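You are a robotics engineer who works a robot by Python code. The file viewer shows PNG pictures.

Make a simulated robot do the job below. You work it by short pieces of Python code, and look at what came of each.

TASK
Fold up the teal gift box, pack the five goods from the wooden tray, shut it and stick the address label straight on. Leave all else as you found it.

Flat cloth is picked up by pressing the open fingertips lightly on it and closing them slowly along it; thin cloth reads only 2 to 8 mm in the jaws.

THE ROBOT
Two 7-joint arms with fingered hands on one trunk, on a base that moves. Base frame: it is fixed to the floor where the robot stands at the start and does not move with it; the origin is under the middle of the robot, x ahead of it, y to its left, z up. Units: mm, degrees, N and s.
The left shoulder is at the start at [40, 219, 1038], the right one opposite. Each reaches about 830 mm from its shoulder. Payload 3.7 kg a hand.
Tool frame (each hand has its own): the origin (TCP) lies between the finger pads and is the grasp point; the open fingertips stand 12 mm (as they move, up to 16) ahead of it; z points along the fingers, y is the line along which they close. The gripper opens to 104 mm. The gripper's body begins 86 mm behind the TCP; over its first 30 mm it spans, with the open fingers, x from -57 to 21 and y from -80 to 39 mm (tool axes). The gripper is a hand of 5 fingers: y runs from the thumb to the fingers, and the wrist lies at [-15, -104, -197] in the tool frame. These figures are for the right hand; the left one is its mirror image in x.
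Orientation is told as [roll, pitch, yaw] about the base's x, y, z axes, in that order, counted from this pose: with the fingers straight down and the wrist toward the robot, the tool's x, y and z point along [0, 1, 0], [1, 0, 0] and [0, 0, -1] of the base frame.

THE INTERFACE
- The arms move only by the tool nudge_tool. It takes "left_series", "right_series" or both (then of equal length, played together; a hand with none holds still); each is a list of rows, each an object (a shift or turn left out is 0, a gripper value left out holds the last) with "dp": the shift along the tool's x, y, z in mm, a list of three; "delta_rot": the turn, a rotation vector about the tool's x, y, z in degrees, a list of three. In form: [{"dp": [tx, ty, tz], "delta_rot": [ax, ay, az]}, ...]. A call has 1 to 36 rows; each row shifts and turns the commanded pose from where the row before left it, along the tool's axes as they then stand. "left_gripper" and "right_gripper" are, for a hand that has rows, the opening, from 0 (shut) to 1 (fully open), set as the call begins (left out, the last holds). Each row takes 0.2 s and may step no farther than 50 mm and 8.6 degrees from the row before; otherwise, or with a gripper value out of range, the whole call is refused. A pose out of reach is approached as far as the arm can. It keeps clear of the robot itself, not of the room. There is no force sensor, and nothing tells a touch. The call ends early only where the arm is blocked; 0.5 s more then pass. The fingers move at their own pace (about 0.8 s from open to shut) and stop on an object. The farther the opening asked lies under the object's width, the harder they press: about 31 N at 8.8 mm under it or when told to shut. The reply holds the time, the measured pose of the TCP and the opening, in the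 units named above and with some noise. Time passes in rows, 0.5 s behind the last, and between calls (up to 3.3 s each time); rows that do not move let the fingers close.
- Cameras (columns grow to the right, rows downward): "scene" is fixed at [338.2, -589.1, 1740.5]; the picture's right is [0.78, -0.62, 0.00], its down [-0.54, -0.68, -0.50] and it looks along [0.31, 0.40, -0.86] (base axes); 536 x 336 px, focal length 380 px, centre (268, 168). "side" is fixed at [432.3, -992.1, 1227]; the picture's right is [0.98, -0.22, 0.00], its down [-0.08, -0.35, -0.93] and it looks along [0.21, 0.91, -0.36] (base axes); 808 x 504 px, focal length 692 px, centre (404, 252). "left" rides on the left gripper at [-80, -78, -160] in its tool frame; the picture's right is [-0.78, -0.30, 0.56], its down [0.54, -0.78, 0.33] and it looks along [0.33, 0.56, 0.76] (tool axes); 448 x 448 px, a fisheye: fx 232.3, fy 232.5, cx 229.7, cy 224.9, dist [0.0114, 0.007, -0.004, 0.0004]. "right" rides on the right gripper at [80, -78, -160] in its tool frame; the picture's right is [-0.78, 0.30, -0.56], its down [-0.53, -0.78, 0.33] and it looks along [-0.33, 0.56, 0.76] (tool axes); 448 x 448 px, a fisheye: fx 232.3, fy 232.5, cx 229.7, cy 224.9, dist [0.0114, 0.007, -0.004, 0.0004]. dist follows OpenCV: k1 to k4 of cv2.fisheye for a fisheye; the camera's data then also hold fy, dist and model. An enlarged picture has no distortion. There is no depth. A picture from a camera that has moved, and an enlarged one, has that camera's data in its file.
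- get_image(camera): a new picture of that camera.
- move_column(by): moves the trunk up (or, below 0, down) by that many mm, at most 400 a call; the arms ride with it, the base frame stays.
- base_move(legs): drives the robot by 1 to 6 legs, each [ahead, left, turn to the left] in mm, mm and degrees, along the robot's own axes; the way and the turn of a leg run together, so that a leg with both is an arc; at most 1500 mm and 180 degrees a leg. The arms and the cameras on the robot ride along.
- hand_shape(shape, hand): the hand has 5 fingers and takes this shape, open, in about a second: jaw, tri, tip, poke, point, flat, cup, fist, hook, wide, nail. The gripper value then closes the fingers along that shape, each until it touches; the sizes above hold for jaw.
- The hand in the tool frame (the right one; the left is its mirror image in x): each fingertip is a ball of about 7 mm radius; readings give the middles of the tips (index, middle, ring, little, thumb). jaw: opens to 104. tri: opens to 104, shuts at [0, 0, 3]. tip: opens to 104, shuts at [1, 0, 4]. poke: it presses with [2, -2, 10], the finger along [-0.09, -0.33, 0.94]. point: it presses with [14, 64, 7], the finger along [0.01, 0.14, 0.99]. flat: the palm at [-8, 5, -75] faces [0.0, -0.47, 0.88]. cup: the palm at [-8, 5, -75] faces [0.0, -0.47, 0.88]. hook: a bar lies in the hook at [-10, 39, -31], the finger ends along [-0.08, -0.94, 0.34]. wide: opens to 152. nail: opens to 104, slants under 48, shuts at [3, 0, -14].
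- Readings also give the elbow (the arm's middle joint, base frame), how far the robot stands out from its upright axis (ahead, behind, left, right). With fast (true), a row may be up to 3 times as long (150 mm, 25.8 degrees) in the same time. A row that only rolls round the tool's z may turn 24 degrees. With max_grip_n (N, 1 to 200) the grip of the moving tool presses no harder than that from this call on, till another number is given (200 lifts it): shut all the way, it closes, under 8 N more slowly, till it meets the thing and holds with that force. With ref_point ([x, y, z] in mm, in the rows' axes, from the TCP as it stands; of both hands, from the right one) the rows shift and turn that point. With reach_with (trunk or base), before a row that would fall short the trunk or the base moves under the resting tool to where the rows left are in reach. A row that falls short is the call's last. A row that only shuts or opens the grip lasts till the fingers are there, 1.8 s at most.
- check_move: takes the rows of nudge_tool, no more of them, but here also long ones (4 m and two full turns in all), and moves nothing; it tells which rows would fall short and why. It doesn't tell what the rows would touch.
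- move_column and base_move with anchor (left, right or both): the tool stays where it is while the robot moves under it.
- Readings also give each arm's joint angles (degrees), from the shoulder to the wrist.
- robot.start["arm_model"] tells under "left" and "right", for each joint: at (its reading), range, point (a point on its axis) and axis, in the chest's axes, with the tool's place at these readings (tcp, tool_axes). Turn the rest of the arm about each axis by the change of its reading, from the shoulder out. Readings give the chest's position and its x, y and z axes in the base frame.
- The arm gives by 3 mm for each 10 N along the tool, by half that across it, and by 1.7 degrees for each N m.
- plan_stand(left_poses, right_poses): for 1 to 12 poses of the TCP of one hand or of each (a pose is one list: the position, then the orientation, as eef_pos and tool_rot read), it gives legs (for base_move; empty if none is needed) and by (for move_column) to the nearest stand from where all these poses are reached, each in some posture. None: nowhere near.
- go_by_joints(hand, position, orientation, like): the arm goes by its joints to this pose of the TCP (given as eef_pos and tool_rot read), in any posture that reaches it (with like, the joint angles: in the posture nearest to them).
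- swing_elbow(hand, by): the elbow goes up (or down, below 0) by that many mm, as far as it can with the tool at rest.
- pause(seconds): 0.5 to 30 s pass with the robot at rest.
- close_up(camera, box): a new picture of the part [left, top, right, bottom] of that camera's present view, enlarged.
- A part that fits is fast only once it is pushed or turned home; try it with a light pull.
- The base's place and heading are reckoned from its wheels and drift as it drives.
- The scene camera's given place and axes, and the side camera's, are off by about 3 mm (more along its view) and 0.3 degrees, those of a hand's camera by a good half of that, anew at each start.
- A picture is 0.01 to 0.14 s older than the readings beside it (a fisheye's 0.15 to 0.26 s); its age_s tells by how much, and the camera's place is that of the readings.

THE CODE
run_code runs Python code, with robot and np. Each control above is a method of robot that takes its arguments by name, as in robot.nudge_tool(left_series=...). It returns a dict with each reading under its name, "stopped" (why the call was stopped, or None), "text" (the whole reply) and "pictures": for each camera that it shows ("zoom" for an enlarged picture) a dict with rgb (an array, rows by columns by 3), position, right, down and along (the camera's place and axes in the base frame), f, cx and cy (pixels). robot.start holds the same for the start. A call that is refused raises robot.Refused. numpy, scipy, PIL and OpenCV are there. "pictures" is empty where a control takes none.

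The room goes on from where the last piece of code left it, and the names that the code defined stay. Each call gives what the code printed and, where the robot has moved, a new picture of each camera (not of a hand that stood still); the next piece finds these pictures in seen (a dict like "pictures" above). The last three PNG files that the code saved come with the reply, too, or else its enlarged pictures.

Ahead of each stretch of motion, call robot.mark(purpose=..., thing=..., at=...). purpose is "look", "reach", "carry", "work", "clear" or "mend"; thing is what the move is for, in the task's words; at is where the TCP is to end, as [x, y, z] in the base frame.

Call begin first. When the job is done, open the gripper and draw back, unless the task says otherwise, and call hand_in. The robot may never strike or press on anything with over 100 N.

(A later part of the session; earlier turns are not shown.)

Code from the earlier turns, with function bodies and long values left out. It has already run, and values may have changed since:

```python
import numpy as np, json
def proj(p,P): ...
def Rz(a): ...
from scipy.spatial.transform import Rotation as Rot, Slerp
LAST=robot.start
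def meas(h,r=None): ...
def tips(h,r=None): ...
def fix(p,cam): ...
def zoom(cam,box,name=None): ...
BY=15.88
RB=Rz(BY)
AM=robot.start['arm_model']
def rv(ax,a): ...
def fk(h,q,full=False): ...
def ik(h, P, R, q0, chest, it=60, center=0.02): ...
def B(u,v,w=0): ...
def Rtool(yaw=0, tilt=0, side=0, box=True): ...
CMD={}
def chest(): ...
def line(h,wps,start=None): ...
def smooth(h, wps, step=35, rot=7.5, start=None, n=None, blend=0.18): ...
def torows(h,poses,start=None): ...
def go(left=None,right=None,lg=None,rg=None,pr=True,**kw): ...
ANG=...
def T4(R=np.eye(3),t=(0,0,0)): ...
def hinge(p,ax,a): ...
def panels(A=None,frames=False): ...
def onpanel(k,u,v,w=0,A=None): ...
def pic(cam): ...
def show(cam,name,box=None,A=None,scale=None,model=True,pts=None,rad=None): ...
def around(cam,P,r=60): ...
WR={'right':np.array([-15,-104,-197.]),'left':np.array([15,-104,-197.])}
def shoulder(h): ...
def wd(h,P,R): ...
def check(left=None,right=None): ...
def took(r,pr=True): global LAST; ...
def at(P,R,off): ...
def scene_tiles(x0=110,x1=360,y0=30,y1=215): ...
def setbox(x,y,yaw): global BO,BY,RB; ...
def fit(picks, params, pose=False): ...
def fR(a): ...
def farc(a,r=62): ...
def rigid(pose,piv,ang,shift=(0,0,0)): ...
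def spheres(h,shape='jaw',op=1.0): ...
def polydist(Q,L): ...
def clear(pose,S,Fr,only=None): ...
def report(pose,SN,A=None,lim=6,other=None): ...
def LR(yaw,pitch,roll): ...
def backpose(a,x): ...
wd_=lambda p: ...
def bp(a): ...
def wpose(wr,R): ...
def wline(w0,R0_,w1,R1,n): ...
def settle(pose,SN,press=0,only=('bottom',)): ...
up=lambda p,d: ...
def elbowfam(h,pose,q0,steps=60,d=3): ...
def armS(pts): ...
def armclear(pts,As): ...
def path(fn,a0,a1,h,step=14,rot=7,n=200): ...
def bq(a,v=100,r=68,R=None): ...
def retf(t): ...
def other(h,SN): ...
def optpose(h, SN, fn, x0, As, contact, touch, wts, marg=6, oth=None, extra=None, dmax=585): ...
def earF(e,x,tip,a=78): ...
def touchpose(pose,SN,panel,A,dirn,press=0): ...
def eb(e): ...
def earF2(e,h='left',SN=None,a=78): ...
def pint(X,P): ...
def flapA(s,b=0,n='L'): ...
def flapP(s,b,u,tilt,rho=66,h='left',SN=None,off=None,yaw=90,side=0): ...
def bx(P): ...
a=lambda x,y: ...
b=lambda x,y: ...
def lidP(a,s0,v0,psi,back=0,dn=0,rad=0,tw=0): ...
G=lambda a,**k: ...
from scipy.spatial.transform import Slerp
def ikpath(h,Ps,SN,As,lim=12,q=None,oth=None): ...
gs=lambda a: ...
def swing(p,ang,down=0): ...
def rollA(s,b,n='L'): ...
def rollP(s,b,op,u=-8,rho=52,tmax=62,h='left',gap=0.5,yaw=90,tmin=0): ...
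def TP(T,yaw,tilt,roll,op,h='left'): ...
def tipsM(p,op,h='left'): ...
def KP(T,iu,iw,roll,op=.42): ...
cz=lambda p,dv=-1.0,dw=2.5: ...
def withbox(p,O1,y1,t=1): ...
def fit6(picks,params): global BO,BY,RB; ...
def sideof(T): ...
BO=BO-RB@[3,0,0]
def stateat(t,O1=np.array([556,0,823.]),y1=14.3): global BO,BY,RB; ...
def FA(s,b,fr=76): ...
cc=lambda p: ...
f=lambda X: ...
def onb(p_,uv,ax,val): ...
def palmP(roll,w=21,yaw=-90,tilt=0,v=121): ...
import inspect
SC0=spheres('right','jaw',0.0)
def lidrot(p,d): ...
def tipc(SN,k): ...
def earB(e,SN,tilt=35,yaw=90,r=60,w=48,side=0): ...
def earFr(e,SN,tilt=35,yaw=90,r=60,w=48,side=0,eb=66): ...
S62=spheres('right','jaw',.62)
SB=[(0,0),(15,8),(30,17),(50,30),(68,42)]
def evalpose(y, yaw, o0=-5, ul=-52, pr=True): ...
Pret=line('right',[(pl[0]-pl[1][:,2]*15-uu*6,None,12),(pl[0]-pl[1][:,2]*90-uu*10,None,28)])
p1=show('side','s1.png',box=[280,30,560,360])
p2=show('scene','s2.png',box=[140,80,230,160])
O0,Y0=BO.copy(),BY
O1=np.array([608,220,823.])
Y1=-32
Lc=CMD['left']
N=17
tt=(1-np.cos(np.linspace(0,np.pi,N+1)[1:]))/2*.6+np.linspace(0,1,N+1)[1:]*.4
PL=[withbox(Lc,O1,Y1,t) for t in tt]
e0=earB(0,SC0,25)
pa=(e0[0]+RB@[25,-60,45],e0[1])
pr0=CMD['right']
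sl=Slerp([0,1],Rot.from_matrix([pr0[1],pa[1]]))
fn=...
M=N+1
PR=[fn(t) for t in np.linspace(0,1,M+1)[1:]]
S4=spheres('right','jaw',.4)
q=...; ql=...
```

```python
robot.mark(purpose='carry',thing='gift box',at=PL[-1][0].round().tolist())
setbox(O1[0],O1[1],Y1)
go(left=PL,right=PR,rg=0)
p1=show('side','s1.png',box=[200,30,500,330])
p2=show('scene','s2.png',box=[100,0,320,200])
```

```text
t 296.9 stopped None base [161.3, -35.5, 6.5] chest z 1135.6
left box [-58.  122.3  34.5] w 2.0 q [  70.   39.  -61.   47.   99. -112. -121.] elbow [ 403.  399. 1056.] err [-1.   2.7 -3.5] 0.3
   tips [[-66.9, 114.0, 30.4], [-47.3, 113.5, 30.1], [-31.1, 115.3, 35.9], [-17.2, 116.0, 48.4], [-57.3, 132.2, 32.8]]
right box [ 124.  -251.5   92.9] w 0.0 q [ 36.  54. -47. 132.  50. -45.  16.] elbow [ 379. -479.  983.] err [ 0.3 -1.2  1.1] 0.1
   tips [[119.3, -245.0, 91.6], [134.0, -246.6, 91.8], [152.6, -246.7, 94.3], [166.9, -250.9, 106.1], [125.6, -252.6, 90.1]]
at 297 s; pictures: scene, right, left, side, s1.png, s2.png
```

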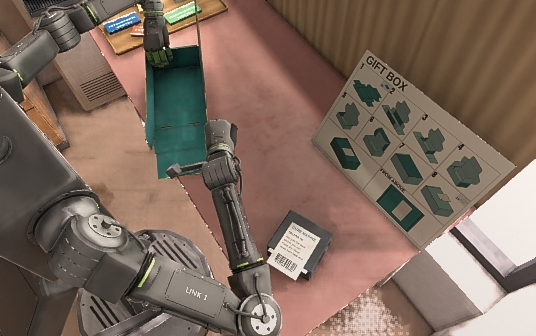

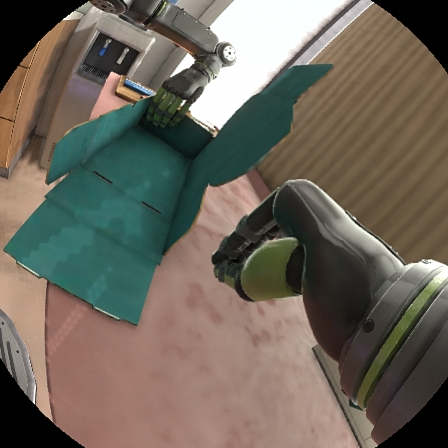

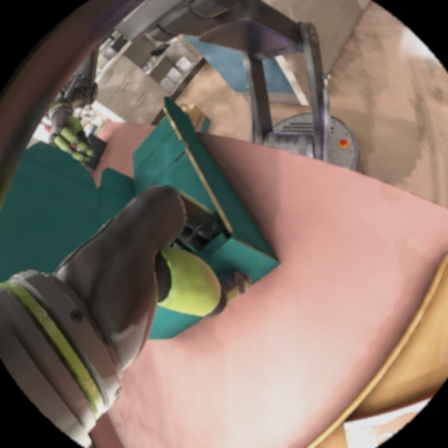

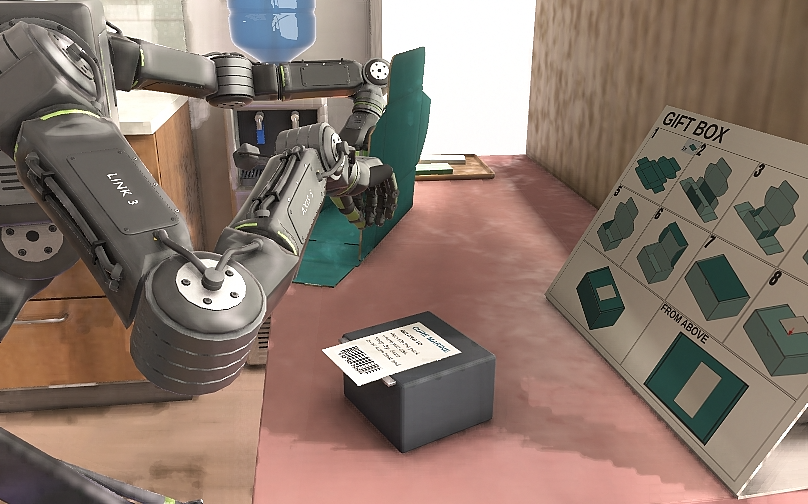

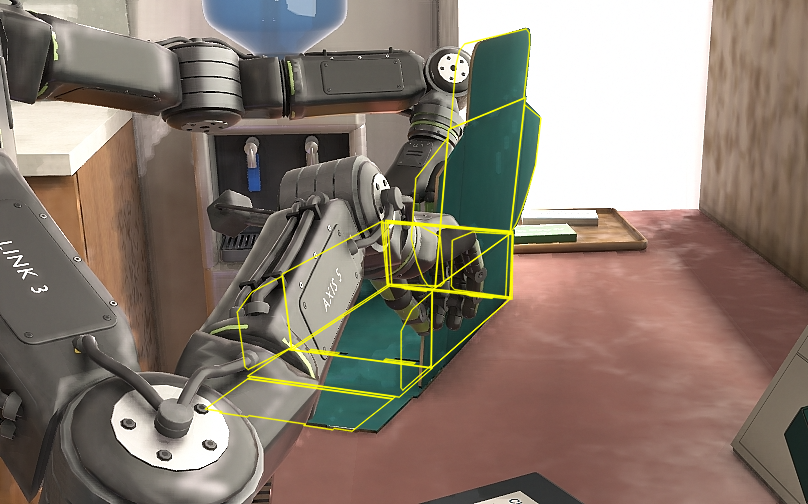

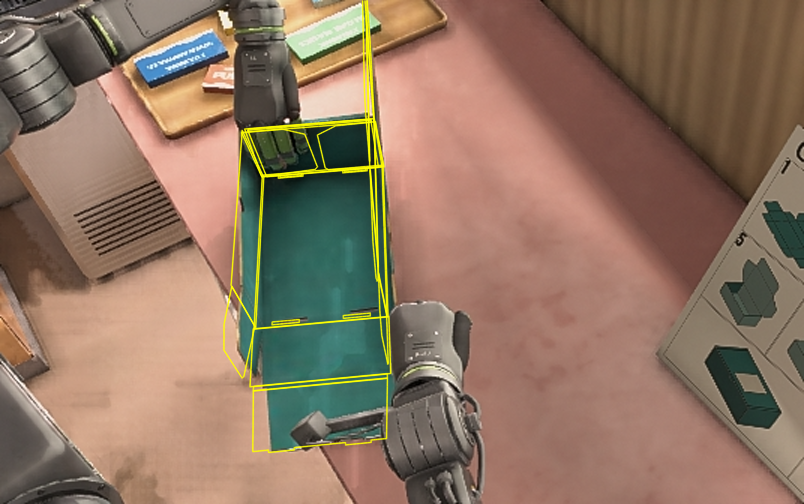

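```python
pr=pic('right')
fit([(p1,(378,430),'inR',(73,-292,0)),(p1,(423,396),'sideR',(80,-206.5,0)),(p1,(541,117),'dustR',(282,-186,0)),
     (p2,a(369,311),'bottom',(42,-119.3,0)),(p2,a(297,318),'bottom',(-42,-119.3,0)),(p2,a(271,451),'inR',(-73,-292,0)),(p2,a(375,113),'back',(160,122,0)),(p2,a(243,126),'sideL',(-80,206.5,0)),
     (pr,(4,250),'inR',(-73,-292,0)),(pr,(137,324),'inR',(73,-292,0)),(pr,(102.5,177),'bottom',(-42,-119.3,0)),(pr,(151,207.5),'bottom',(42,-119.3,0))],['lid'],pose=True)
p1=show('side','s1.png',box=[260,150,440,300])
p2=show('scene','s2.png',box=[110,30,270,190])
p3=show('right','s3.png')
```

```text
{'lid': -28.0} [617.4 222.9 823. ] -28.31 res [ 5.5  1.7 79.5  4.5  0.9  7.2  3.5  2.   8.9  8.   8.5  7.1]
at 297 s; pictures: s1.png, s2.png, s3.png
```

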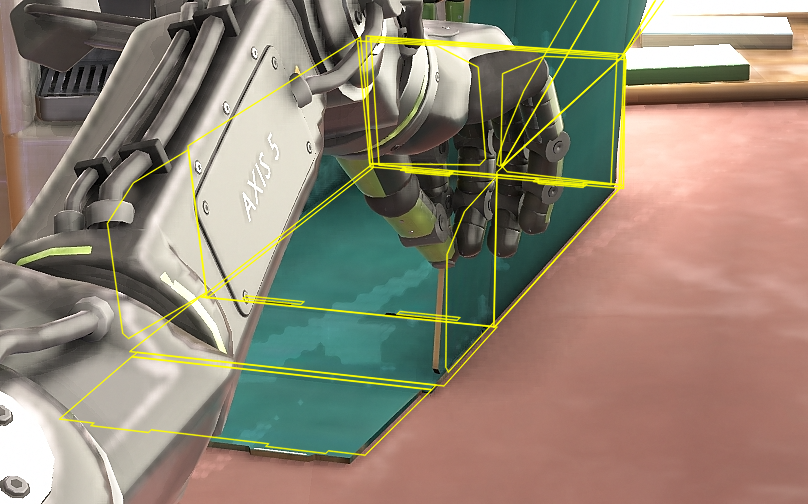

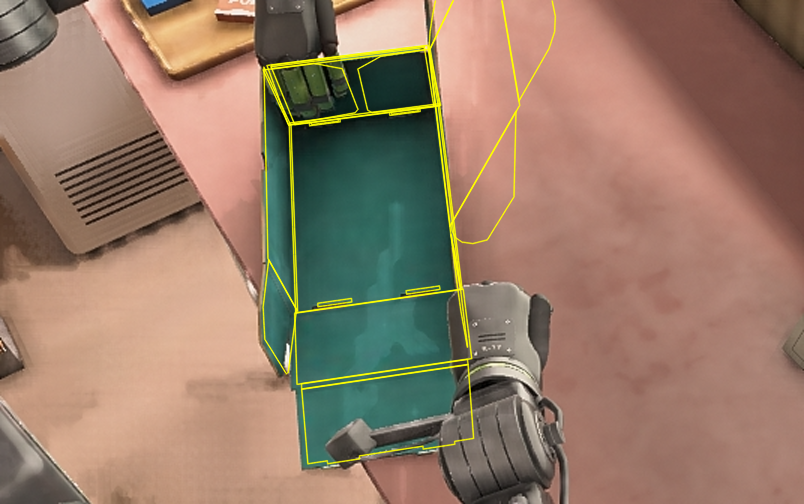

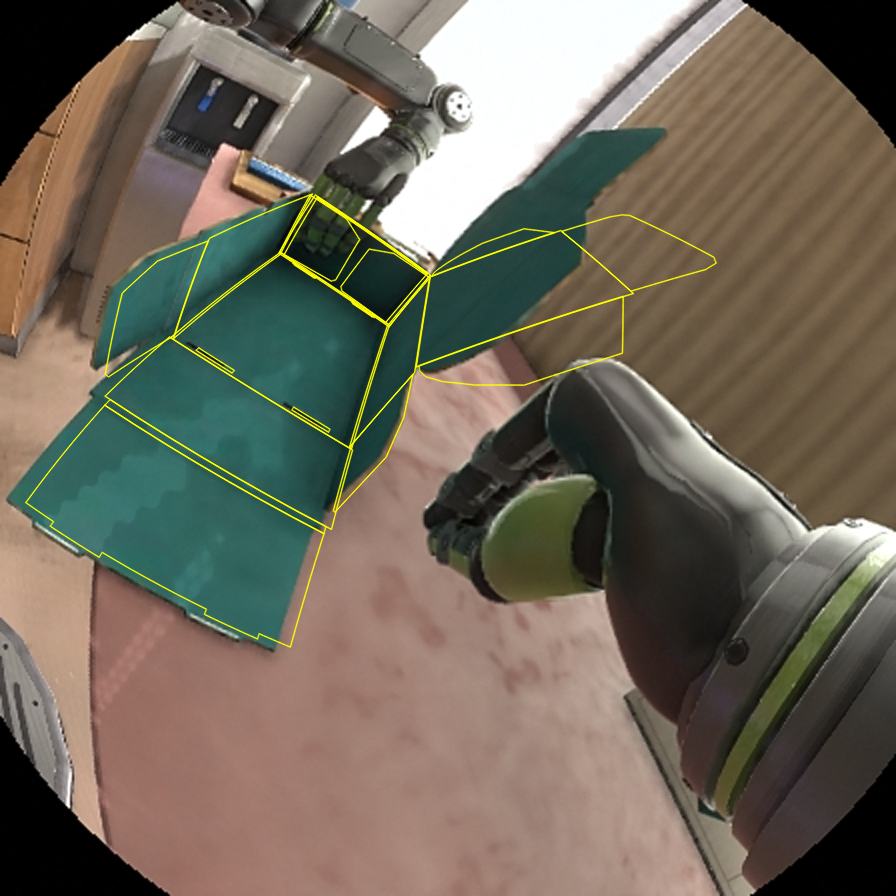

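```python
ANG['lid']=-4.2
fit([(p1,(352,459),'inR',(73,-292,0)),(p1,(421,392),'sideR',(80,-206.5,0)),(p1,(438,372),'ebR',(82,-195,-1.5)),
     (p2,a(419,294),'bottom',(42,-119.3,0)),(p2,a(331,305),'bottom',(-42,-119.3,0)),(p2,a(302,469),'inR',(-73,-292,0)),(p2,a(429,46),'back',(160,122,0)),(p2,a(263,66),'sideL',(-80,206.5,0)),
     (p3,b(8,499),'inR',(-73,-292,0)),(p3,b(274,649),'inR',(73,-292,0)),(p3,b(205,354),'bottom',(-42,-119.3,0)),(p3,b(302,415),'bottom',(42,-119.3,0)),(p3,b(94,367),'efR',(-82,-195,0)),(p3,b(108,286),'efR',(-142,-197,0))],['efR','front'],pose=True)
p1=show('side','s1.png',box=[260,30,500,300])
p2=show('scene','s2.png',box=[110,30,270,190])
p3=show('right','s3.png')
print(((tips('left')-BO)@RB).round(1),bx(CMD['right'][0]))
```

```text
{'efR': -12.0, 'front': 88.2} [612.9 221.9 823. ] -29.0 res [2.8 4.2 2.  1.3 1.6 2.9 4.4 1.6 2.1 0.8 3.5 2.9 2.1 0.7]
[[-64.3 113.4  30.4]
 [-44.8 111.8  30.1]
 [-28.5 112.7  35.9]
 [-14.5 112.8  48.4]
 [-53.8 131.   32.8]] [ 107. -260.   92.]
at 297 s; pictures: s1.png, s2.png, s3.png
```

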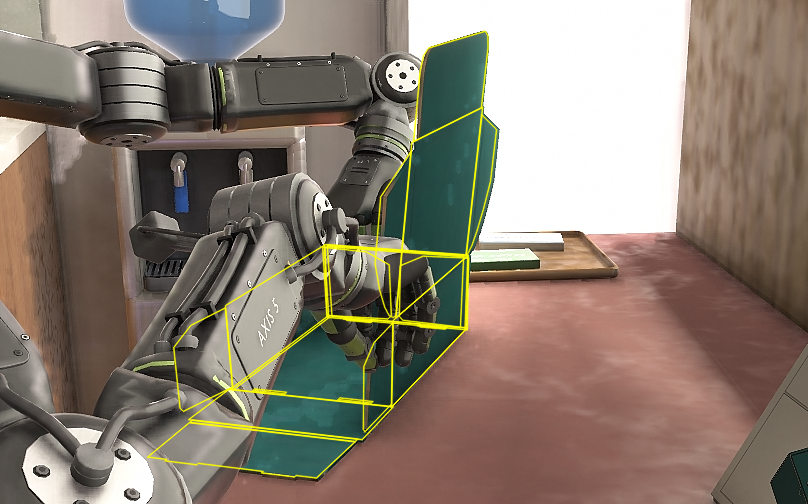

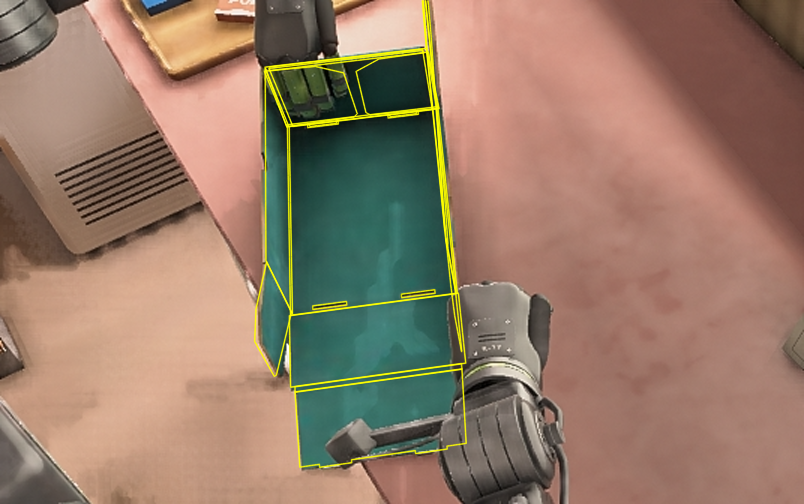

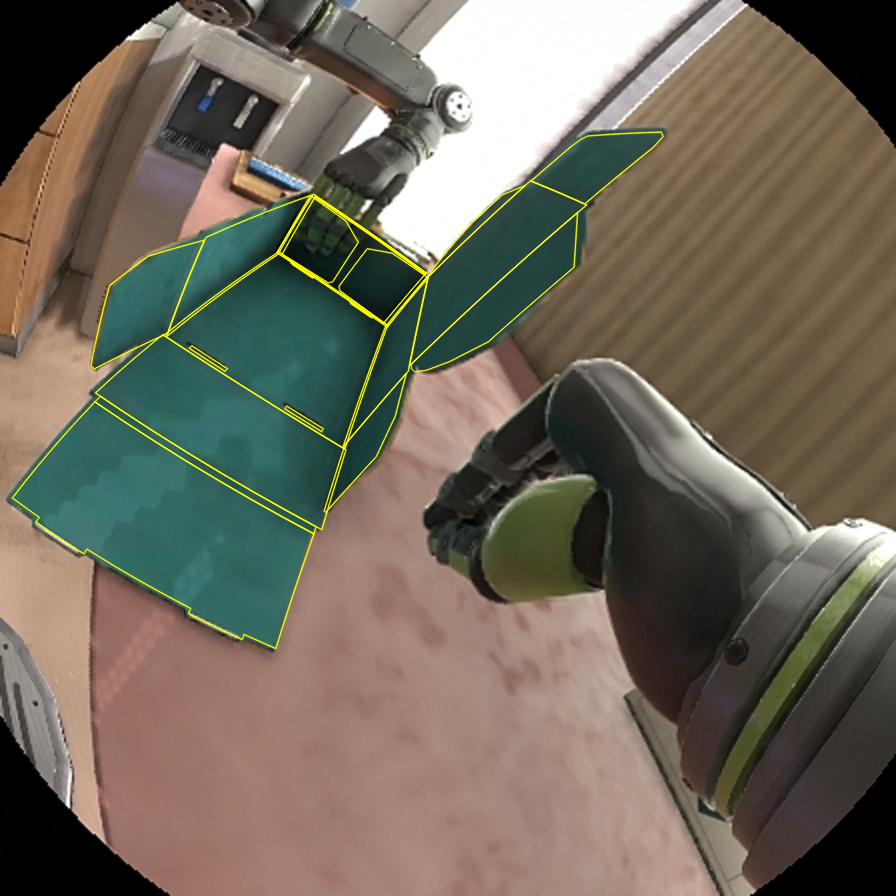

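```python
ANG.update(front=86.5,efR=-9)
Es=[0,15,30,45,60,75,90,105,122]
def earB2(e): return earB(e,SC0,tilt=30,r=np.interp(e,[0,60,122],[62,62,66]),w=30)
def earF3(e,eb=67):
    A={'efR':e,'ebR':eb};R=Rtool(90,30,0)
    off=np.array([np.interp(e,[20,60,90,122],[-40,-27,-11,6]),7,np.interp(e,[20,60],[-10,3])])
    r=np.interp(e,[0,60,90,122],[56,58,50,56])
    P=onpanel('efR',-79-np.interp(e,[20,60],[42,30]),-(122.3+r),-11,A);n=panels(A,True)['efR'][0][:3,2]
    return touchpose(at(P,R,off),SC0,'efR',A,n)
Pb=[earB2(e) for e in Es]
q=ikpath('right',Pb,SC0,[{'ebR':e} for e in Es],8)
Ef=[-9]+Es[1:];Pf=[earF3(e) for e in Ef]
q=ikpath('right',Pf,SC0,[{'efR':e,'ebR':67} for e in Ef],8,q)
def cpt(p,SN,k,A):
    Fr=panels(A,True);d=clear(p,SN[0],Fr,[k])[k];i=d.argmin();P=p[0]+p[1]@SN[0][i,:3];M=Fr[k][0];Q=(P-M[:3,3])@M[:3,:3];return SN[1][i],round(abs(Q[0])-79),round(abs(Q[1])-122.3)
print([cpt(p,SC0,'ebR',{'ebR':e}) for p,e in zip(Pb,Es)])
print([cpt(p,SC0,'efR',{'efR':e}) for p,e in zip(Pf,Ef)])
```

```text
0 [  99. -192.   28.] 353 [ 32  41 -54 117  44 -33   8] 0 [ 392 -424  933] i1/ebR:0 i2/ebR:2 itip/ebR:4 ('table', 38)
1 [  83. -194.   29.] 342 [ 30  40 -53 120  39 -35  10] 0 [ 384 -420  923] i1/ebR:0 i2/ebR:1 itip/ebR:4 ('table', 28)
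2 [  66. -190.   29.] 334 [ 28  38 -52 122  36 -38  11] 0 [ 380 -411  913] i1/ebR:0 i2/ebR:1 itip/ebR:4 ('table', 18)
3 [  50. -184.   29.] 329 [ 27  35 -52 123  32 -40  13] 0 [ 377 -398  902] i1/ebR:-0 i2/ebR:0 itip/ebR:3 m1/ebR:4 ('table', 7)
4 [  35. -176.   30.] 327 [ 26  32 -53 123  29 -43  14] 0 [ 375 -384  892] i1/ebR:2 i2/ebR:2 itip/ebR:5 m1/ebR:0 m2/ebR:6 ('table', -3)
5 [  21. -167.   30.] 326 [ 25  29 -54 123  25 -45  15] 0 [ 374 -370  884] i1/ebR:7 i2/ebR:7 m1/ebR:0 m2/ebR:6 ('table', -11)
6 [   8. -152.   30.] 332 [ 26  25 -55 122  22 -47  16] 0 [ 377 -350  877] m1/ebR:-0 m2/ebR:4 r1/ebR:4 r2/ebR:8 ('table', -18)
7 [   1. -134.   30.] 343 [ 27  22 -56 120  21 -48  17] 0 [ 384 -331  874] m1/ebR:0 m2/ebR:4 r1/ebR:0 r2/ebR:3 ('table', -21)
8 [  -0. -117.   31.] 357 [ 29  19 -57 116  20 -47  17] 0 [ 393 -316  875] l1/ebR:4 l2/ebR:3 ltip/ebR:4 m1/ebR:6 r1/ebR:-0 r2/ebR:2 ('table', -20)
0 [-148. -176.   27.] 287 [  9  12 -69 132 -10 -60  23] 0 [ 288 -288  828] l1/efR:0 l2/efR:2 ltip/efR:7 ('inR', 126)
1 [-123. -182.   28.] 280 [ 11  16 -67 133  -5 -58  23] 0 [ 303 -308  835] l1/efR:0 l2/efR:1 ltip/efR:5 ('inR', 127)
2 [-105. -183.   29.] 279 [ 13  19 -65 133  -1 -57  23] 0 [ 315 -320  841] l1/efR:0 l2/efR:0 ltip/efR:4 r1/efR:5 ('inR', 127)
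3 [ -85. -181.   30.] 283 [ 16  21 -63 133   3 -55  23] 0 [ 329 -330  848] l1/efR:1 l2/efR:0 ltip/efR:3 r1/efR:0 r2/efR:4 ('inR', 126)
4 [ -67. -175.   30.] 291 [ 19  22 -62 131   6 -54  23] 0 [ 343 -336  855] l1/efR:6 l2/efR:5 ltip/efR:6 m1/efR:3 r1/efR:-0 r2/efR:3 ('inR', 124)
5 [ -54. -166.   30.] 301 [ 21  22 -61 129   9 -52  23] 0 [ 355 -336  860] m1/efR:0 m2/efR:7 r1/efR:2 r2/efR:5 ('table', -35)
6 [ -42. -154.   31.] 313 [ 24  22 -61 126  11 -51  23] 0 [ 367 -333  865] m1/efR:0 m2/efR:6 r1/efR:7 l1/ebR:-0 l2/ebR:-1 ltip/ebR:3 ('table', -30)
7 [ -28. -135.   31.] 333 [ 27  21 -61 122  14 -50  23] 0 [ 383 -323  871] i1/efR:5 i2/efR:5 itip/efR:7 m1/efR:-0 m2/efR:4 l1/ebR:2 l2/ebR:5 ltip/ebR:8 ('table', -24)
8 [ -21. -110.   31.] 355 [ 30  18 -61 117  16 -49  23] 0 [ 398 -306  876] i1/efR:0 i2/efR:0 itip/efR:2 m1/efR:2 m2/efR:5 ('table', -19)
[('i1', 72, 62), ('i1', 72, 63), ('i1', 64, 63), ('i1', 64, 65), ('m1', 77, 47), ('m1', 77, 54), ('m1', 67, 62), ('r1', 80, 50), ('r1', 70, 55)]
[('l1', 72, 57), ('l1', 72, 61), ('l1', 65, 65), ('r1', 79, 51), ('r1', 69, 59), ('m1', 76, 45), ('m1', 76, 53), ('m1', 66, 66), ('i2', 46, 57)]
at 297 s; pictures: none, as the robot has not moved
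```

```python
def swingq(h,q,dz):
    q=np.array(q,float);P,R=meas(h);z0=ik(h,P,R,q,chest(),it=1,center=0)[2][3][2]
    for i in range(400):
        p,r,pts,axs=fk(h,q,True);J=np.vstack([np.cross(axs,p-pts).T,200*axs.T]);n=np.linalg.svd(J)[2][-1]
        z=lambda qq:fk(h,qq,True)[2][3][2]
        if z(q+n)<z(q):n=-n
        q,e,pts=ik(h,P,R,q+n*np.sign(dz),chest(),it=3,center=0)
        if abs(pts[3][2]-z0)>=abs(dz):break
    return q
TL=38
def earB2(e): return earB(e,SC0,tilt=TL,r=np.interp(e,[0,60,122],[62,62,66]),w=30)
def earF3(e,eb=67):
    A={'efR':e,'ebR':eb};R=Rtool(90,TL,0)
    off=np.array([np.interp(e,[20,60,90,122],[-40,-27,-11,6]),7,np.interp(e,[20,60],[-10,3])])
    r=np.interp(e,[0,60,90,122],[58,56,46,54])
    P=onpanel('efR',-79-np.interp(e,[20,60],[40,30]),-(122.3+r),-11,A);n=panels(A,True)['efR'][0][:3,2]
    return touchpose(at(P,R,off),SC0,'efR',A,n)
q=swingq('right',LAST['right_joint angles'],110);print(q.round())
Pb=[earB2(e) for e in Es]
q=ikpath('right',Pb,SC0,[{'ebR':e} for e in Es],8,q)
Pf=[earF3(e) for e in Ef]
q=ikpath('right',Pf,SC0,[{'efR':e,'ebR':67} for e in Ef],8,q)
print([cpt(p,SC0,'ebR',{'ebR':e}) for p,e in zip(Pb,Es)])
print([cpt(p,SC0,'efR',{'efR':e}) for p,e in zip(Pf,Ef)])
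r=robot.check_move(right_series=torows('right',Pb));print(r['text'])
```

```text
[ 75.  62. -93. 132.  34. -28.  46.]
0 [  99. -192.   27.] 359 [ 47  49 -77 116   4 -14  54] 0 [ 417 -450  986] i1/ebR:0 i2/ebR:2 itip/ebR:4 ('table', 83)
1 [  81. -193.   27.] 347 [ 43  48 -75 118   4 -17  52] 0 [ 411 -448  975] i1/ebR:0 i2/ebR:1 itip/ebR:3 ('table', 80)
2 [  64. -189.   28.] 340 [ 41  46 -74 120   3 -20  50] 0 [ 408 -441  963] i1/ebR:0 i2/ebR:-0 itip/ebR:2 ('table', 68)
3 [  49. -182.   28.] 335 [ 39  43 -73 121   3 -23  48] 0 [ 406 -430  951] i1/ebR:1 i2/ebR:-0 itip/ebR:2 m1/ebR:7 ('table', 56)
4 [  33. -172.   29.] 333 [ 37  40 -72 122   3 -26  46] 0 [ 406 -416  938] i1/ebR:1 i2/ebR:-0 itip/ebR:1 m1/ebR:2 m2/ebR:4 ('table', 43)
5 [  19. -161.   29.] 335 [ 36  37 -71 121   3 -29  44] 0 [ 406 -400  925] i1/ebR:4 i2/ebR:2 itip/ebR:3 m1/ebR:-0 m2/ebR:2 mtip/ebR:8 ('table', 30)
6 [   8. -147.   29.] 340 [ 35  33 -70 120   3 -31  43] 0 [ 408 -382  914] i2/ebR:8 itip/ebR:8 m1/ebR:-0 m2/ebR:1 mtip/ebR:7 r1/ebR:5 r2/ebR:5 ('table', 19)
7 [   2. -129.   29.] 351 [ 35  29 -70 118   4 -32  41] 0 [ 412 -363  907] l2/ebR:7 ltip/ebR:6 m1/ebR:0 m2/ebR:1 mtip/ebR:7 r1/ebR:0 r2/ebR:0 rtip/ebR:4 ('table', 12)
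8 [   2. -112.   29.] 363 [ 36  26 -70 115   5 -33  39] 0 [ 417 -348  904] l1/ebR:4 l2/ebR:2 ltip/ebR:1 m1/ebR:5 m2/ebR:6 r1/ebR:0 r2/ebR:-0 rtip/ebR:4 ('table', 9)
0 [-149. -176.   25.] 294 [ 12  19 -75 130 -21 -48  36] 0 [ 303 -320  837] l1/efR:0 l2/efR:2 ltip/efR:8 ('inR', 120)
1 [-122. -181.   26.] 288 [ 13  23 -72 132 -16 -46  35] 0 [ 314 -340  846] l1/efR:0 l2/efR:0 ltip/efR:4 ('inR', 122)
2 [-104. -181.   27.] 288 [ 15  25 -70 131 -12 -44  35] 0 [ 322 -350  852] l1/efR:0 l2/efR:0 ltip/efR:3 r1/efR:6 ('inR', 121)
3 [ -84. -177.   28.] 293 [ 17  26 -68 131  -8 -42  34] 0 [ 333 -357  859] l1/efR:1 l2/efR:-0 ltip/efR:1 r1/efR:2 r2/efR:3 ('inR', 119)
4 [ -66. -170.   29.] 301 [ 19  27 -67 129  -5 -41  34] 0 [ 345 -359  864] l1/efR:5 l2/efR:3 ltip/efR:3 m1/efR:4 m2/efR:7 r1/efR:-0 r2/efR:1 rtip/efR:6 ('inR', 115)
5 [ -55. -158.   29.] 312 [ 21  26 -66 126  -2 -40  33] 0 [ 355 -355  867] ltip/efR:8 m1/efR:0 m2/efR:2 r1/efR:1 r2/efR:1 rtip/efR:6 ('table', -28)
6 [ -46. -147.   29.] 322 [ 23  25 -65 124   0 -39  32] 0 [ 363 -349  869] i2/efR:8 m1/efR:0 m2/efR:2 r1/efR:6 r2/efR:6 l1/ebR:3 l2/ebR:3 ltip/ebR:7 ('table', -26)
7 [ -32. -130.   30.] 338 [ 26  24 -65 121   3 -37  32] 0 [ 377 -341  873] i1/efR:4 i2/efR:2 itip/efR:2 m1/efR:0 m2/efR:1 mtip/efR:7 l1/ebR:3 l2/ebR:6 ('table', -22)
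8 [ -24. -109.   30.] 357 [ 29  21 -65 116   5 -36  31] 0 [ 390 -326  876] i1/efR:2 i2/efR:0 itip/efR:0 m1/efR:4 m2/efR:5 ('table', -19)
[('i1', 64, 66), ('i1', 64, 67), ('i2', 47, 63), ('i2', 47, 65), ('i2', 47, 69), ('m1', 68, 56), ('m1', 68, 62), ('m1', 68, 68), ('r2', 52, 52)]
[('l1', 69, 64), ('l1', 69, 66), ('l2', 57, 65), ('l2', 57, 72), ('r1', 69, 60), ('m1', 78, 44), ('m1', 77, 49), ('m1', 67, 61), ('i2', 46, 54)]
every row is in reach
right fingertips at the last pose, as now bent (base frame): [[560.0, 130.0, 853.0], [571.0, 122.0, 853.0], [586.0, 112.0, 854.0], [596.0, 99.0, 866.0], [562.0, 121.0, 850.0]]
at 297 s; pictures: scene, side
```

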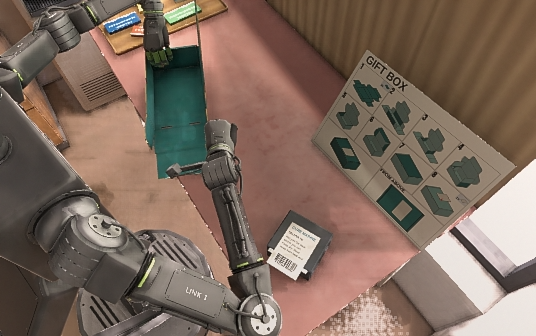

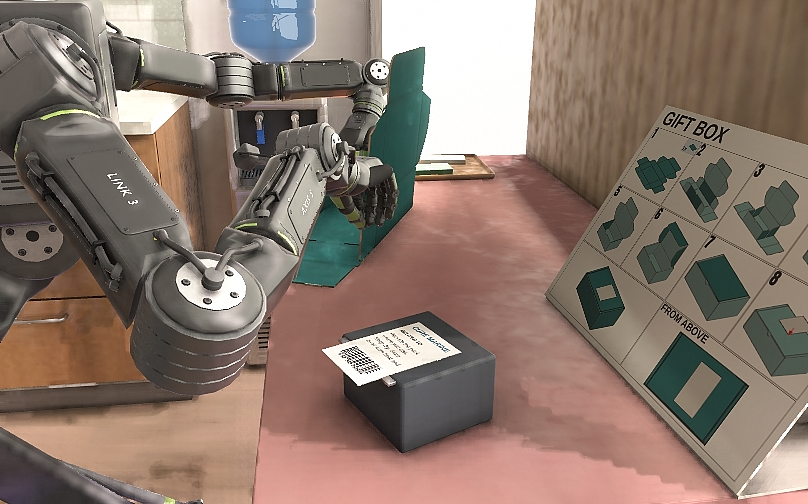

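```python
r=robot.check_move(right_series=torows('right',[up(Pf[0],80)]+Pf));print(r['text'][:500])
def chestat(x,y,h): return (np.array([x+2.7,y+2.7,1136.]),h)
def seqIK(h,Ps,C,q):
    out=[]
    for p in Ps:
        q,e,pts=ik(h,*p,q,C);sh=C[0]+Rz(C[1])@np.array(AM[h]['point'][1])
        E=pts[3];de=np.hypot(max(457+.088*E[1]-E[0],0),max(E[2]-820,0))-75
        dl=np.linalg.norm(E-[490,-395,895])-75-35
        cam=p[0]+p[1]@np.array([80 if h=='right' else -80,-78,-160]);c=Rz(-C[1])@(cam-C[0])
        out.append((np.linalg.norm(p[0]+p[1]@WR[h]-sh),e,de,dl,np.hypot(*c[:2]),abs(q[5])))
    o=np.array(out);return q,f"wd {o[:,0].min():.0f}-{o[:,0].max():.0f} e{o[:,1].max():.0f} edge {o[:,2].min():.0f} lab {o[:,3].min():.0f} cam {o[:,4].min():.0f} q6 {o[:,5].max():.0f}"
Pl=[flapP(s,b_,-62,58,h='right',SN=S62,off=[11,7+52*.62,4]) for s,b_ in SB]
Pro=[rollP(90,b_,.62,u=-30,h='right')[0] for b_ in(60,100,140)]+[(B(-48,-121,20),Rtool(88,-3.5)@rv([0,1,0],-r)) for r in(0,28)]
for bs in[(161,-35,6.5),(161,-35,-10),(130,-20,-15),(120,20,-20),(150,-60,-20),(110,-20,-25)]:
    C=chestat(*bs);q=np.array(LAST['right_joint angles'],float);print(bs)
    for n,Ps in(('eb',[CMD['right']]+Pb),('ef',Pf),('flap',Pl),('roll',Pro)):
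        q,s=seqIK('right',Ps,C,q);print('   ',n,s)
    print('    L',seqIK('left',[CMD['left'],(B(-11,-110,25),Rtool(-90,18))],C,np.array(LAST['left_joint angles'],float))[1])
```

```text
every row is in reach
right fingertips at the last pose, as now bent (base frame): [[538.0, 145.0, 853.0], [550.0, 137.0, 853.0], [565.0, 127.0, 855.0], [575.0, 114.0, 866.0], [540.0, 136.0, 850.0]]
(161, -35, 6.5)
    eb wd 287-363 e0 edge 3 lab 16 cam 238 q6 44
    ef wd 288-357 e0 edge -1 lab 39 cam 112 q6 43
    flap wd 254-378 e0 edge 98 lab 141 cam 118 q6 26
    roll wd 330-400 e0 edge -12 lab 30 cam 227 q6 92
    L wd 487-575 e0 edge 143 lab 699 cam 488 q6 106
(161, -35, -10)
    eb wd 348-414 e0 edge 37 lab 45 cam 238 q6 48
    ef wd 322-405 e0 edge 36 lab 74 cam 112 q6 42
    flap wd 292-397 e0 edge 106 lab 147 cam 118 q6 23
    roll wd 379-448 e0 edge 26 lab 41 cam 227 q6 86
    L wd 431-525 e0 edge 149 lab 728 cam 488 q6 101
(130, -20, -15)
    eb wd 396-455 e0 edge 68 lab 80 cam 268 q6 46
    ef wd 340-435 e0 edge 68 lab 97 cam 130 q6 41
    flap wd 321-417 e0 edge 119 lab 152 cam 152 q6 26
    roll wd 410-475 e0 edge 62 lab 71 cam 254 q6 81
    L wd 441-533 e0 edge 150 lab 728 cam 503 q6 101
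(120, 20, -20)
    eb wd 424-478 e0 edge 97 lab 120 cam 280 q6 46
    ef wd 337-442 e0 edge 98 lab 130 cam 128 q6 39
    flap wd 333-430 e0 edge 131 lab 148 cam 179 q6 32
    roll wd 418-474 e0 edge 93 lab 88 cam 259 q6 78
    L wd 430-513 e0 edge 136 lab 746 cam 489 q6 98
(150, -60, -20)
    eb wd 398-461 e0 edge 58 lab 64 cam 253 q6 48
    ef wd 362-452 e0 edge 59 lab 83 cam 137 q6 41
    flap wd 332-421 e0 edge 107 lab 141 cam 115 q6 21
    roll wd 428-498 e67 edge 56 lab 57 cam 245 q6 83
    L wd 419-526 e0 edge 206 lab 729 cam 512 q6 100
(110, -20, -25)
    eb wd 452-507 e0 edge 105 lab 119 cam 288 q6 46
    ef wd 374-479 e0 edge 105 lab 124 cam 148 q6 37
    flap wd 363-446 e0 edge 132 lab 149 cam 169 q6 29
    roll wd 455-517 e43 edge 105 lab 99 cam 273 q6 76
    L wd 432-530 e0 edge 188 lab 735 cam 519 q6 98
at 297 s; pictures: scene, side
```

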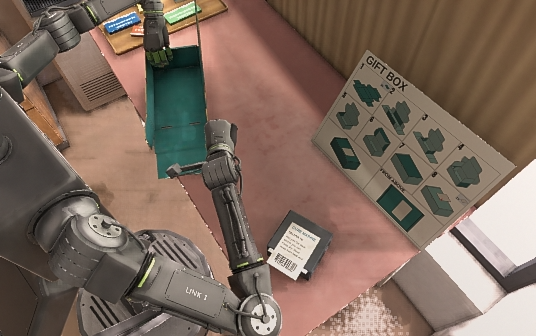

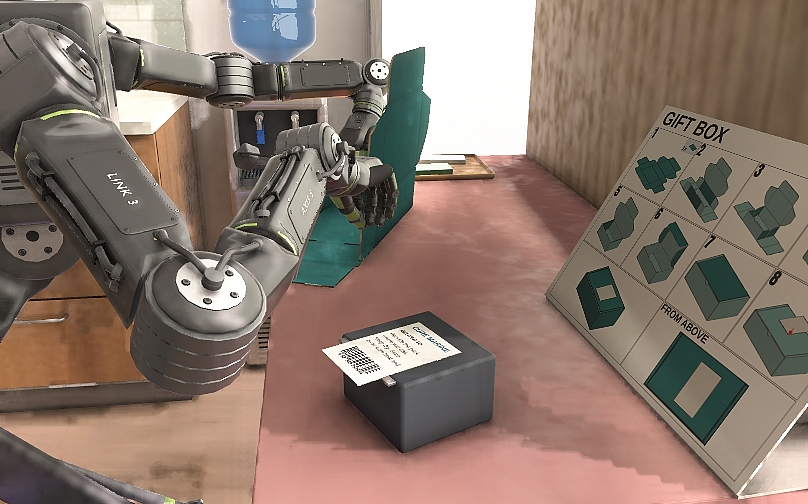

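```python
robot.mark(purpose='reach',thing='gift box right ears',at=CMD['right'][0].round().tolist())
r=robot.base_move(legs=[[-46,55,-25]],anchor='both');took(r);print(r['text'][:300])
p1=show('side','s1.png',box=[260,130,460,300])
p2=show('scene','s2.png',box=[110,30,270,190])
p3=show('right','s3.png')
```

```text
t 300.9 stopped None base [125.1, 25.8, -17.5] chest z 1135.5
left box [-62.3 125.8  34.8] w 2.1 q [  51.   74.  -54.   72.  116. -100. -111.] elbow [ 400.  486. 1082.] err [-8.2  7.3 -3.2] 0.3
   tips [[-67.9, 117.5, 30.8], [-52.1, 116.4, 30.3], [-35.8, 117.5, 36.0], [-20.8, 116.9, 47.8], [-61.2, 135.6, 33.1]]
right box [ 105.5 -253.9   92.3] w 0.0 q [ 54.  28. -59. 102.  79. -48. -19.] elbow [ 282. -392.  975.] err [-1.5  6.6  0.5] 0.7
   tips [[101.1, -247.2, 91.0], [115.7, -249.4, 91.1], [134.3, -250.3, 93.4], [148.5, -255.1, 105.2], [107.0, -255.0, 89.5]]
t: 300.9
left_eef_pos: [619.4, 362.1, 857.8]
left_tool_rot: [0.0, -0.1, -125.2]
left_width: 2.1
left_shape: jaw
left_fingertips: [[-4.6, 8.8, 4.0], [11.2, 8.2, 4.5], [27.3, 5.4, -1.2], [42.3, 4.4, -13.0], [0.1, -9.9, 1.7]]
left_joint angles: [51.4, 74.5, -54.0, 72.5, 115.8, -99.6, -110.7]
left_elbow
at 301 s; pictures: scene, right, left, side, s1.png, s2.png, s3.png
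```

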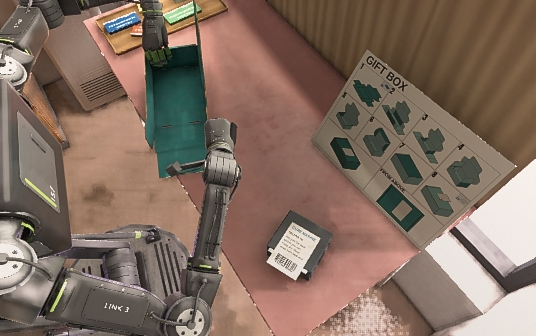

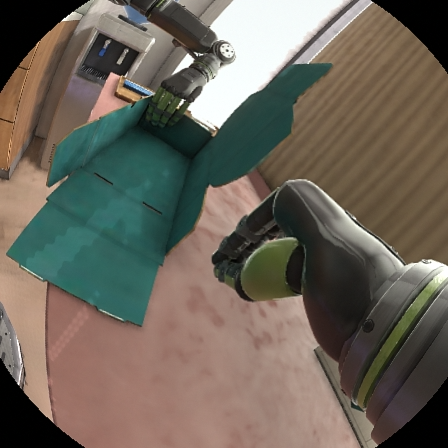

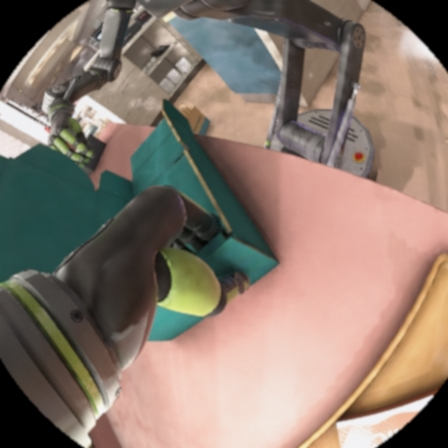

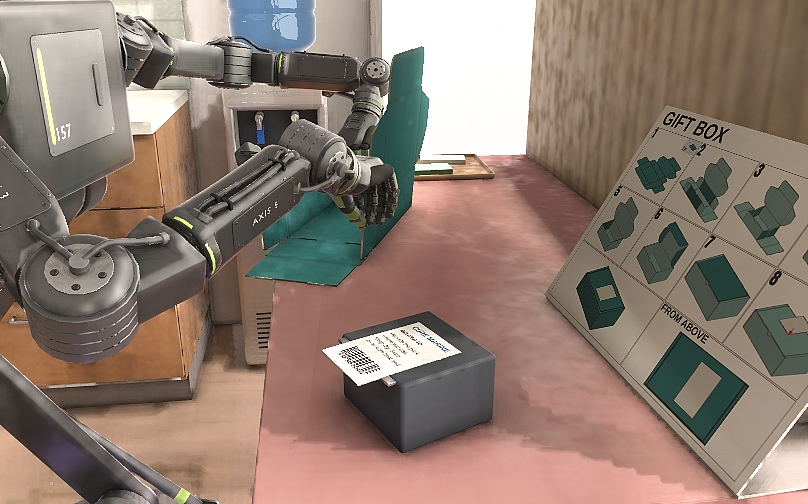

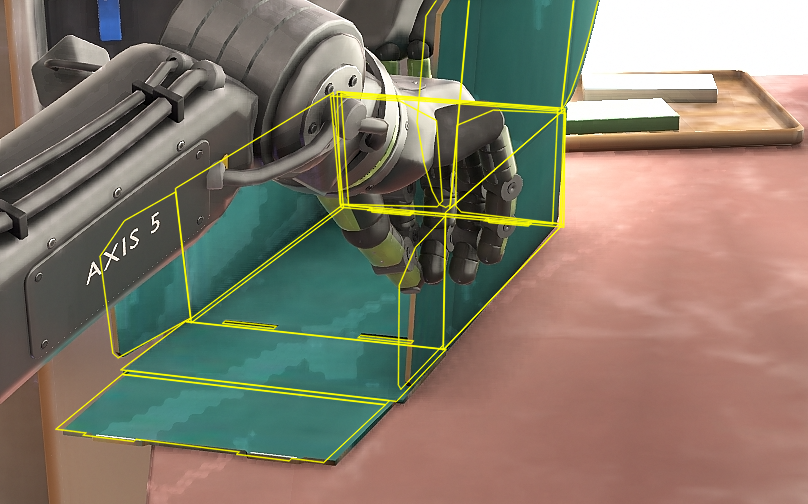

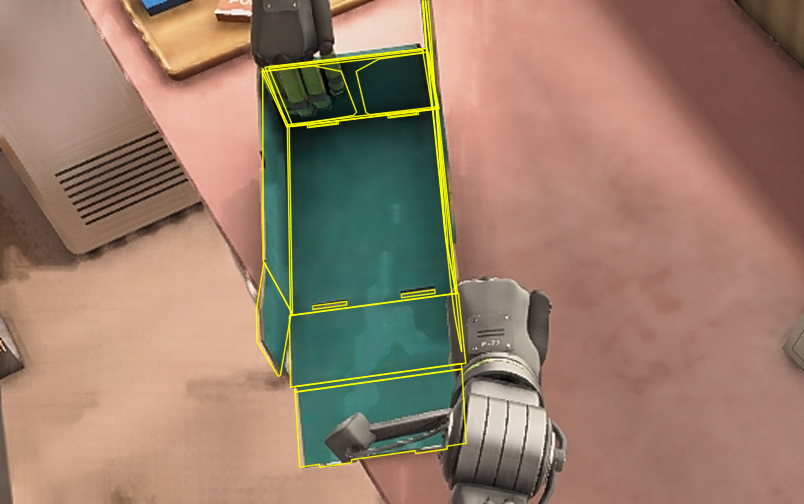

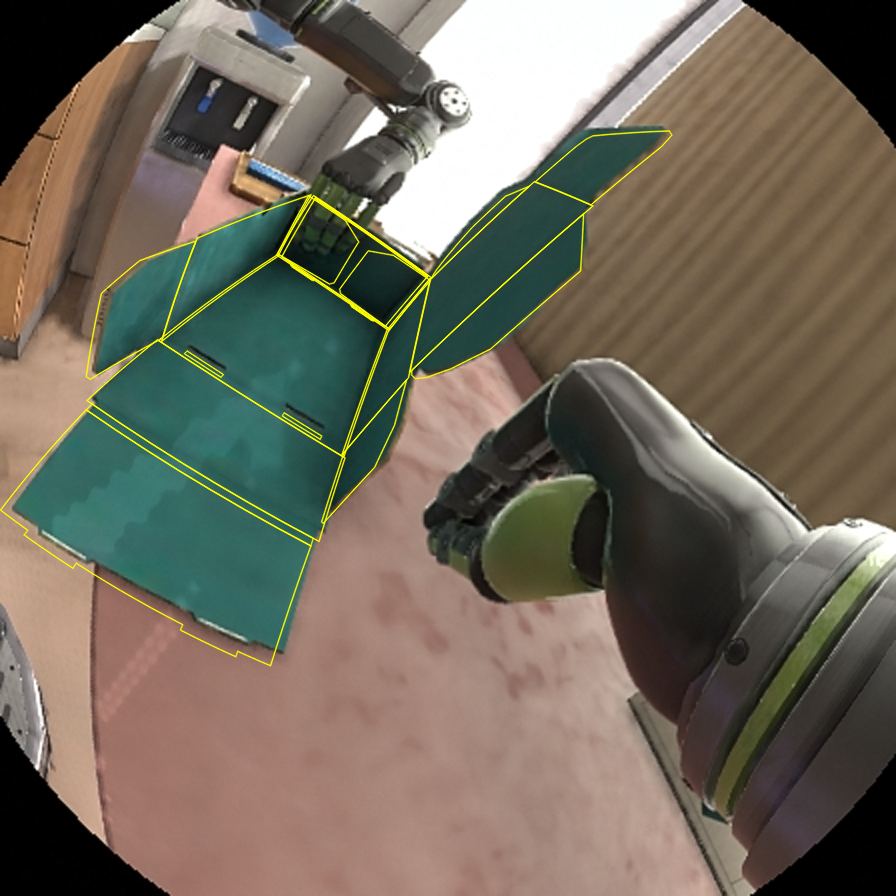

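```python
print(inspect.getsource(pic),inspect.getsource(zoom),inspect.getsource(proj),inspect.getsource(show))
fit([(p1,(335,464),'inR',(73,-292,0)),(p1,(58,431),'inR',(-73,-292,0)),(p1,(406,399),'sideR',(80,-206.5,0)),(p1,(386,336),'bottom',(42,-119.3,0)),(p1,(251,323),'bottom',(-42,-119.3,0)),
     (p2,a(419,291),'bottom',(42,-119.3,0)),(p2,a(331,303),'bottom',(-42,-119.3,0)),(p2,a(303,467),'inR',(-73,-292,0)),(p2,a(421,44),'sideL',(80,206.5,-3))],[],pose=True)
FX=(BO.copy(),BY)
fit([(p3,b(13,510),'inR',(-73,-292,0)),(p3,b(285,651),'inR',(73,-292,0)),(p3,b(207,357),'bottom',(-42,-119.3,0)),(p3,b(305,415),'bottom',(42,-119.3,0)),(p3,b(312,194),'sideL',(-80,206.5,0)),(p3,b(667,128),'tuck',(386,-102,0))],[],pose=True)
print(((tips('left')-BO)@RB).round(1))
pz=show('side','s1.png',box=[330,150,430,240],model=False,pts=tips('right'),rad=6.5)
pz2=show('scene','s2.png',box=[130,30,190,80],model=False,pts=tips('left'),rad=6.5)
```

```text
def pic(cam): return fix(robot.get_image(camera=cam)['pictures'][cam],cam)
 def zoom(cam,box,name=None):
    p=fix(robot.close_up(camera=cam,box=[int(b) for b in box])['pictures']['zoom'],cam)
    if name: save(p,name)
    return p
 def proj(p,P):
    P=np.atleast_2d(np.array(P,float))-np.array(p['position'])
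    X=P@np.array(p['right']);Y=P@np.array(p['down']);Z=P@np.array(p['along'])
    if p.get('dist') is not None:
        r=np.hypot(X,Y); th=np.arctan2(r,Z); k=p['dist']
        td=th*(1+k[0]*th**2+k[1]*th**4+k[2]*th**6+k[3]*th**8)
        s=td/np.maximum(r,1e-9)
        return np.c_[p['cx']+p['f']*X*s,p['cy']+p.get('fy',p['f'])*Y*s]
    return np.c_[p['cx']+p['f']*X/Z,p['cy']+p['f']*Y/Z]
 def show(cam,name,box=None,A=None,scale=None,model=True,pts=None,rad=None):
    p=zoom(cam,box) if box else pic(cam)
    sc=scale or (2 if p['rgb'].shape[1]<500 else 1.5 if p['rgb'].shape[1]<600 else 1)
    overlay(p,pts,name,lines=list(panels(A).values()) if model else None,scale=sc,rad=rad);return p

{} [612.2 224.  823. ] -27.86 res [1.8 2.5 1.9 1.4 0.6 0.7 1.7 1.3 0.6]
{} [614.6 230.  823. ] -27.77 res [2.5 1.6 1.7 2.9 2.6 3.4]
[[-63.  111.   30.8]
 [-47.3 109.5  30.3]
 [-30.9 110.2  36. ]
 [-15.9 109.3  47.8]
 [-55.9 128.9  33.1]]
at 301 s; pictures: s1.png, s2.png
```

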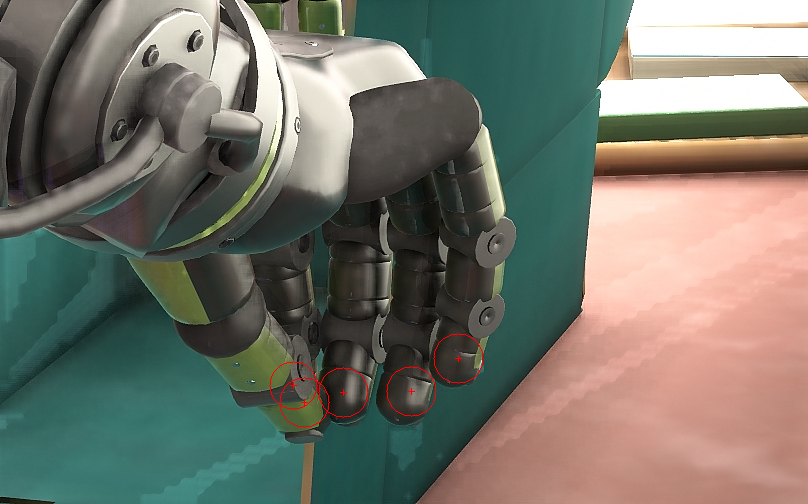

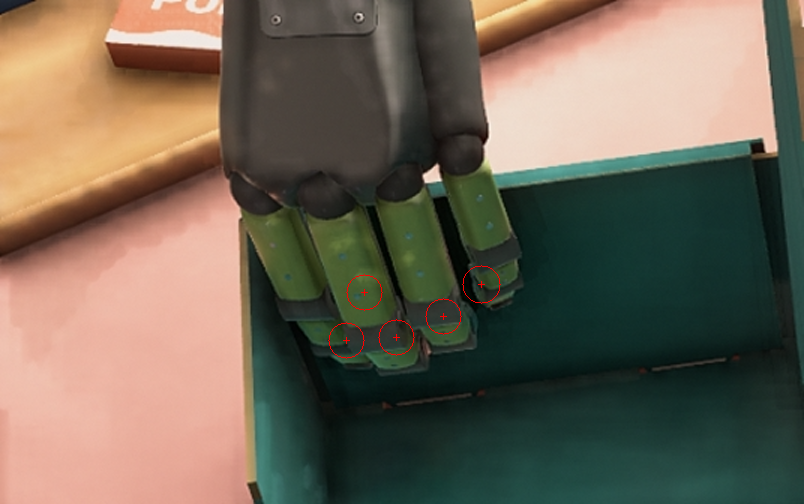

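```python
fix0=fix
DR=np.array([1.5,4.5,0.]);DRY=0.
def fix(p,cam):
    p=fix0(p,cam)
    if cam in('scene','side'):
        p=dict(p);Rm=Rz(DRY)
        p['position']=Rm@(np.array(p['position'],float)-[600,200,0])+[600,200,0]+DR
        for k in('right','down','along'):p[k]=Rm@np.array(p[k],float)
    return p
setbox(613.9,228.6,-27.85)
print(((tips('left')-BO)@RB).round(1), (RB.T@(CMD['left'][0]-BO)).round(1),(RB.T@(CMD['right'][0]-BO)).round(1))
r=robot.check_move(left_series=[{'dp':[0,0,0]}],right_series=[{'dp':[0,0,0]}]);print(r['text'])
```

```text
[[-63.2 112.5  30.8]
 [-47.4 111.   30.3]
 [-31.1 111.8  36. ]
 [-16.1 110.9  47.8]
 [-56.1 130.4  33.1]] [-49.5 113.1  38. ] [ 104.  -269.    91.8]
every row is in reach
left fingertips at the last pose, as now bent (base frame): [[609.0, 356.0, 855.0], [623.0, 348.0, 855.0], [637.0, 341.0, 860.0], [651.0, 334.0, 872.0], [624.0, 369.0, 857.0]]
right fingertips at the last pose, as now bent (base frame): [[581.0, -44.0, 913.0], [593.0, -53.0, 914.0], [607.0, -63.0, 916.0], [618.0, -74.0, 928.0], [583.0, -54.0, 912.0]]
at 301 s; pictures: scene, side
```

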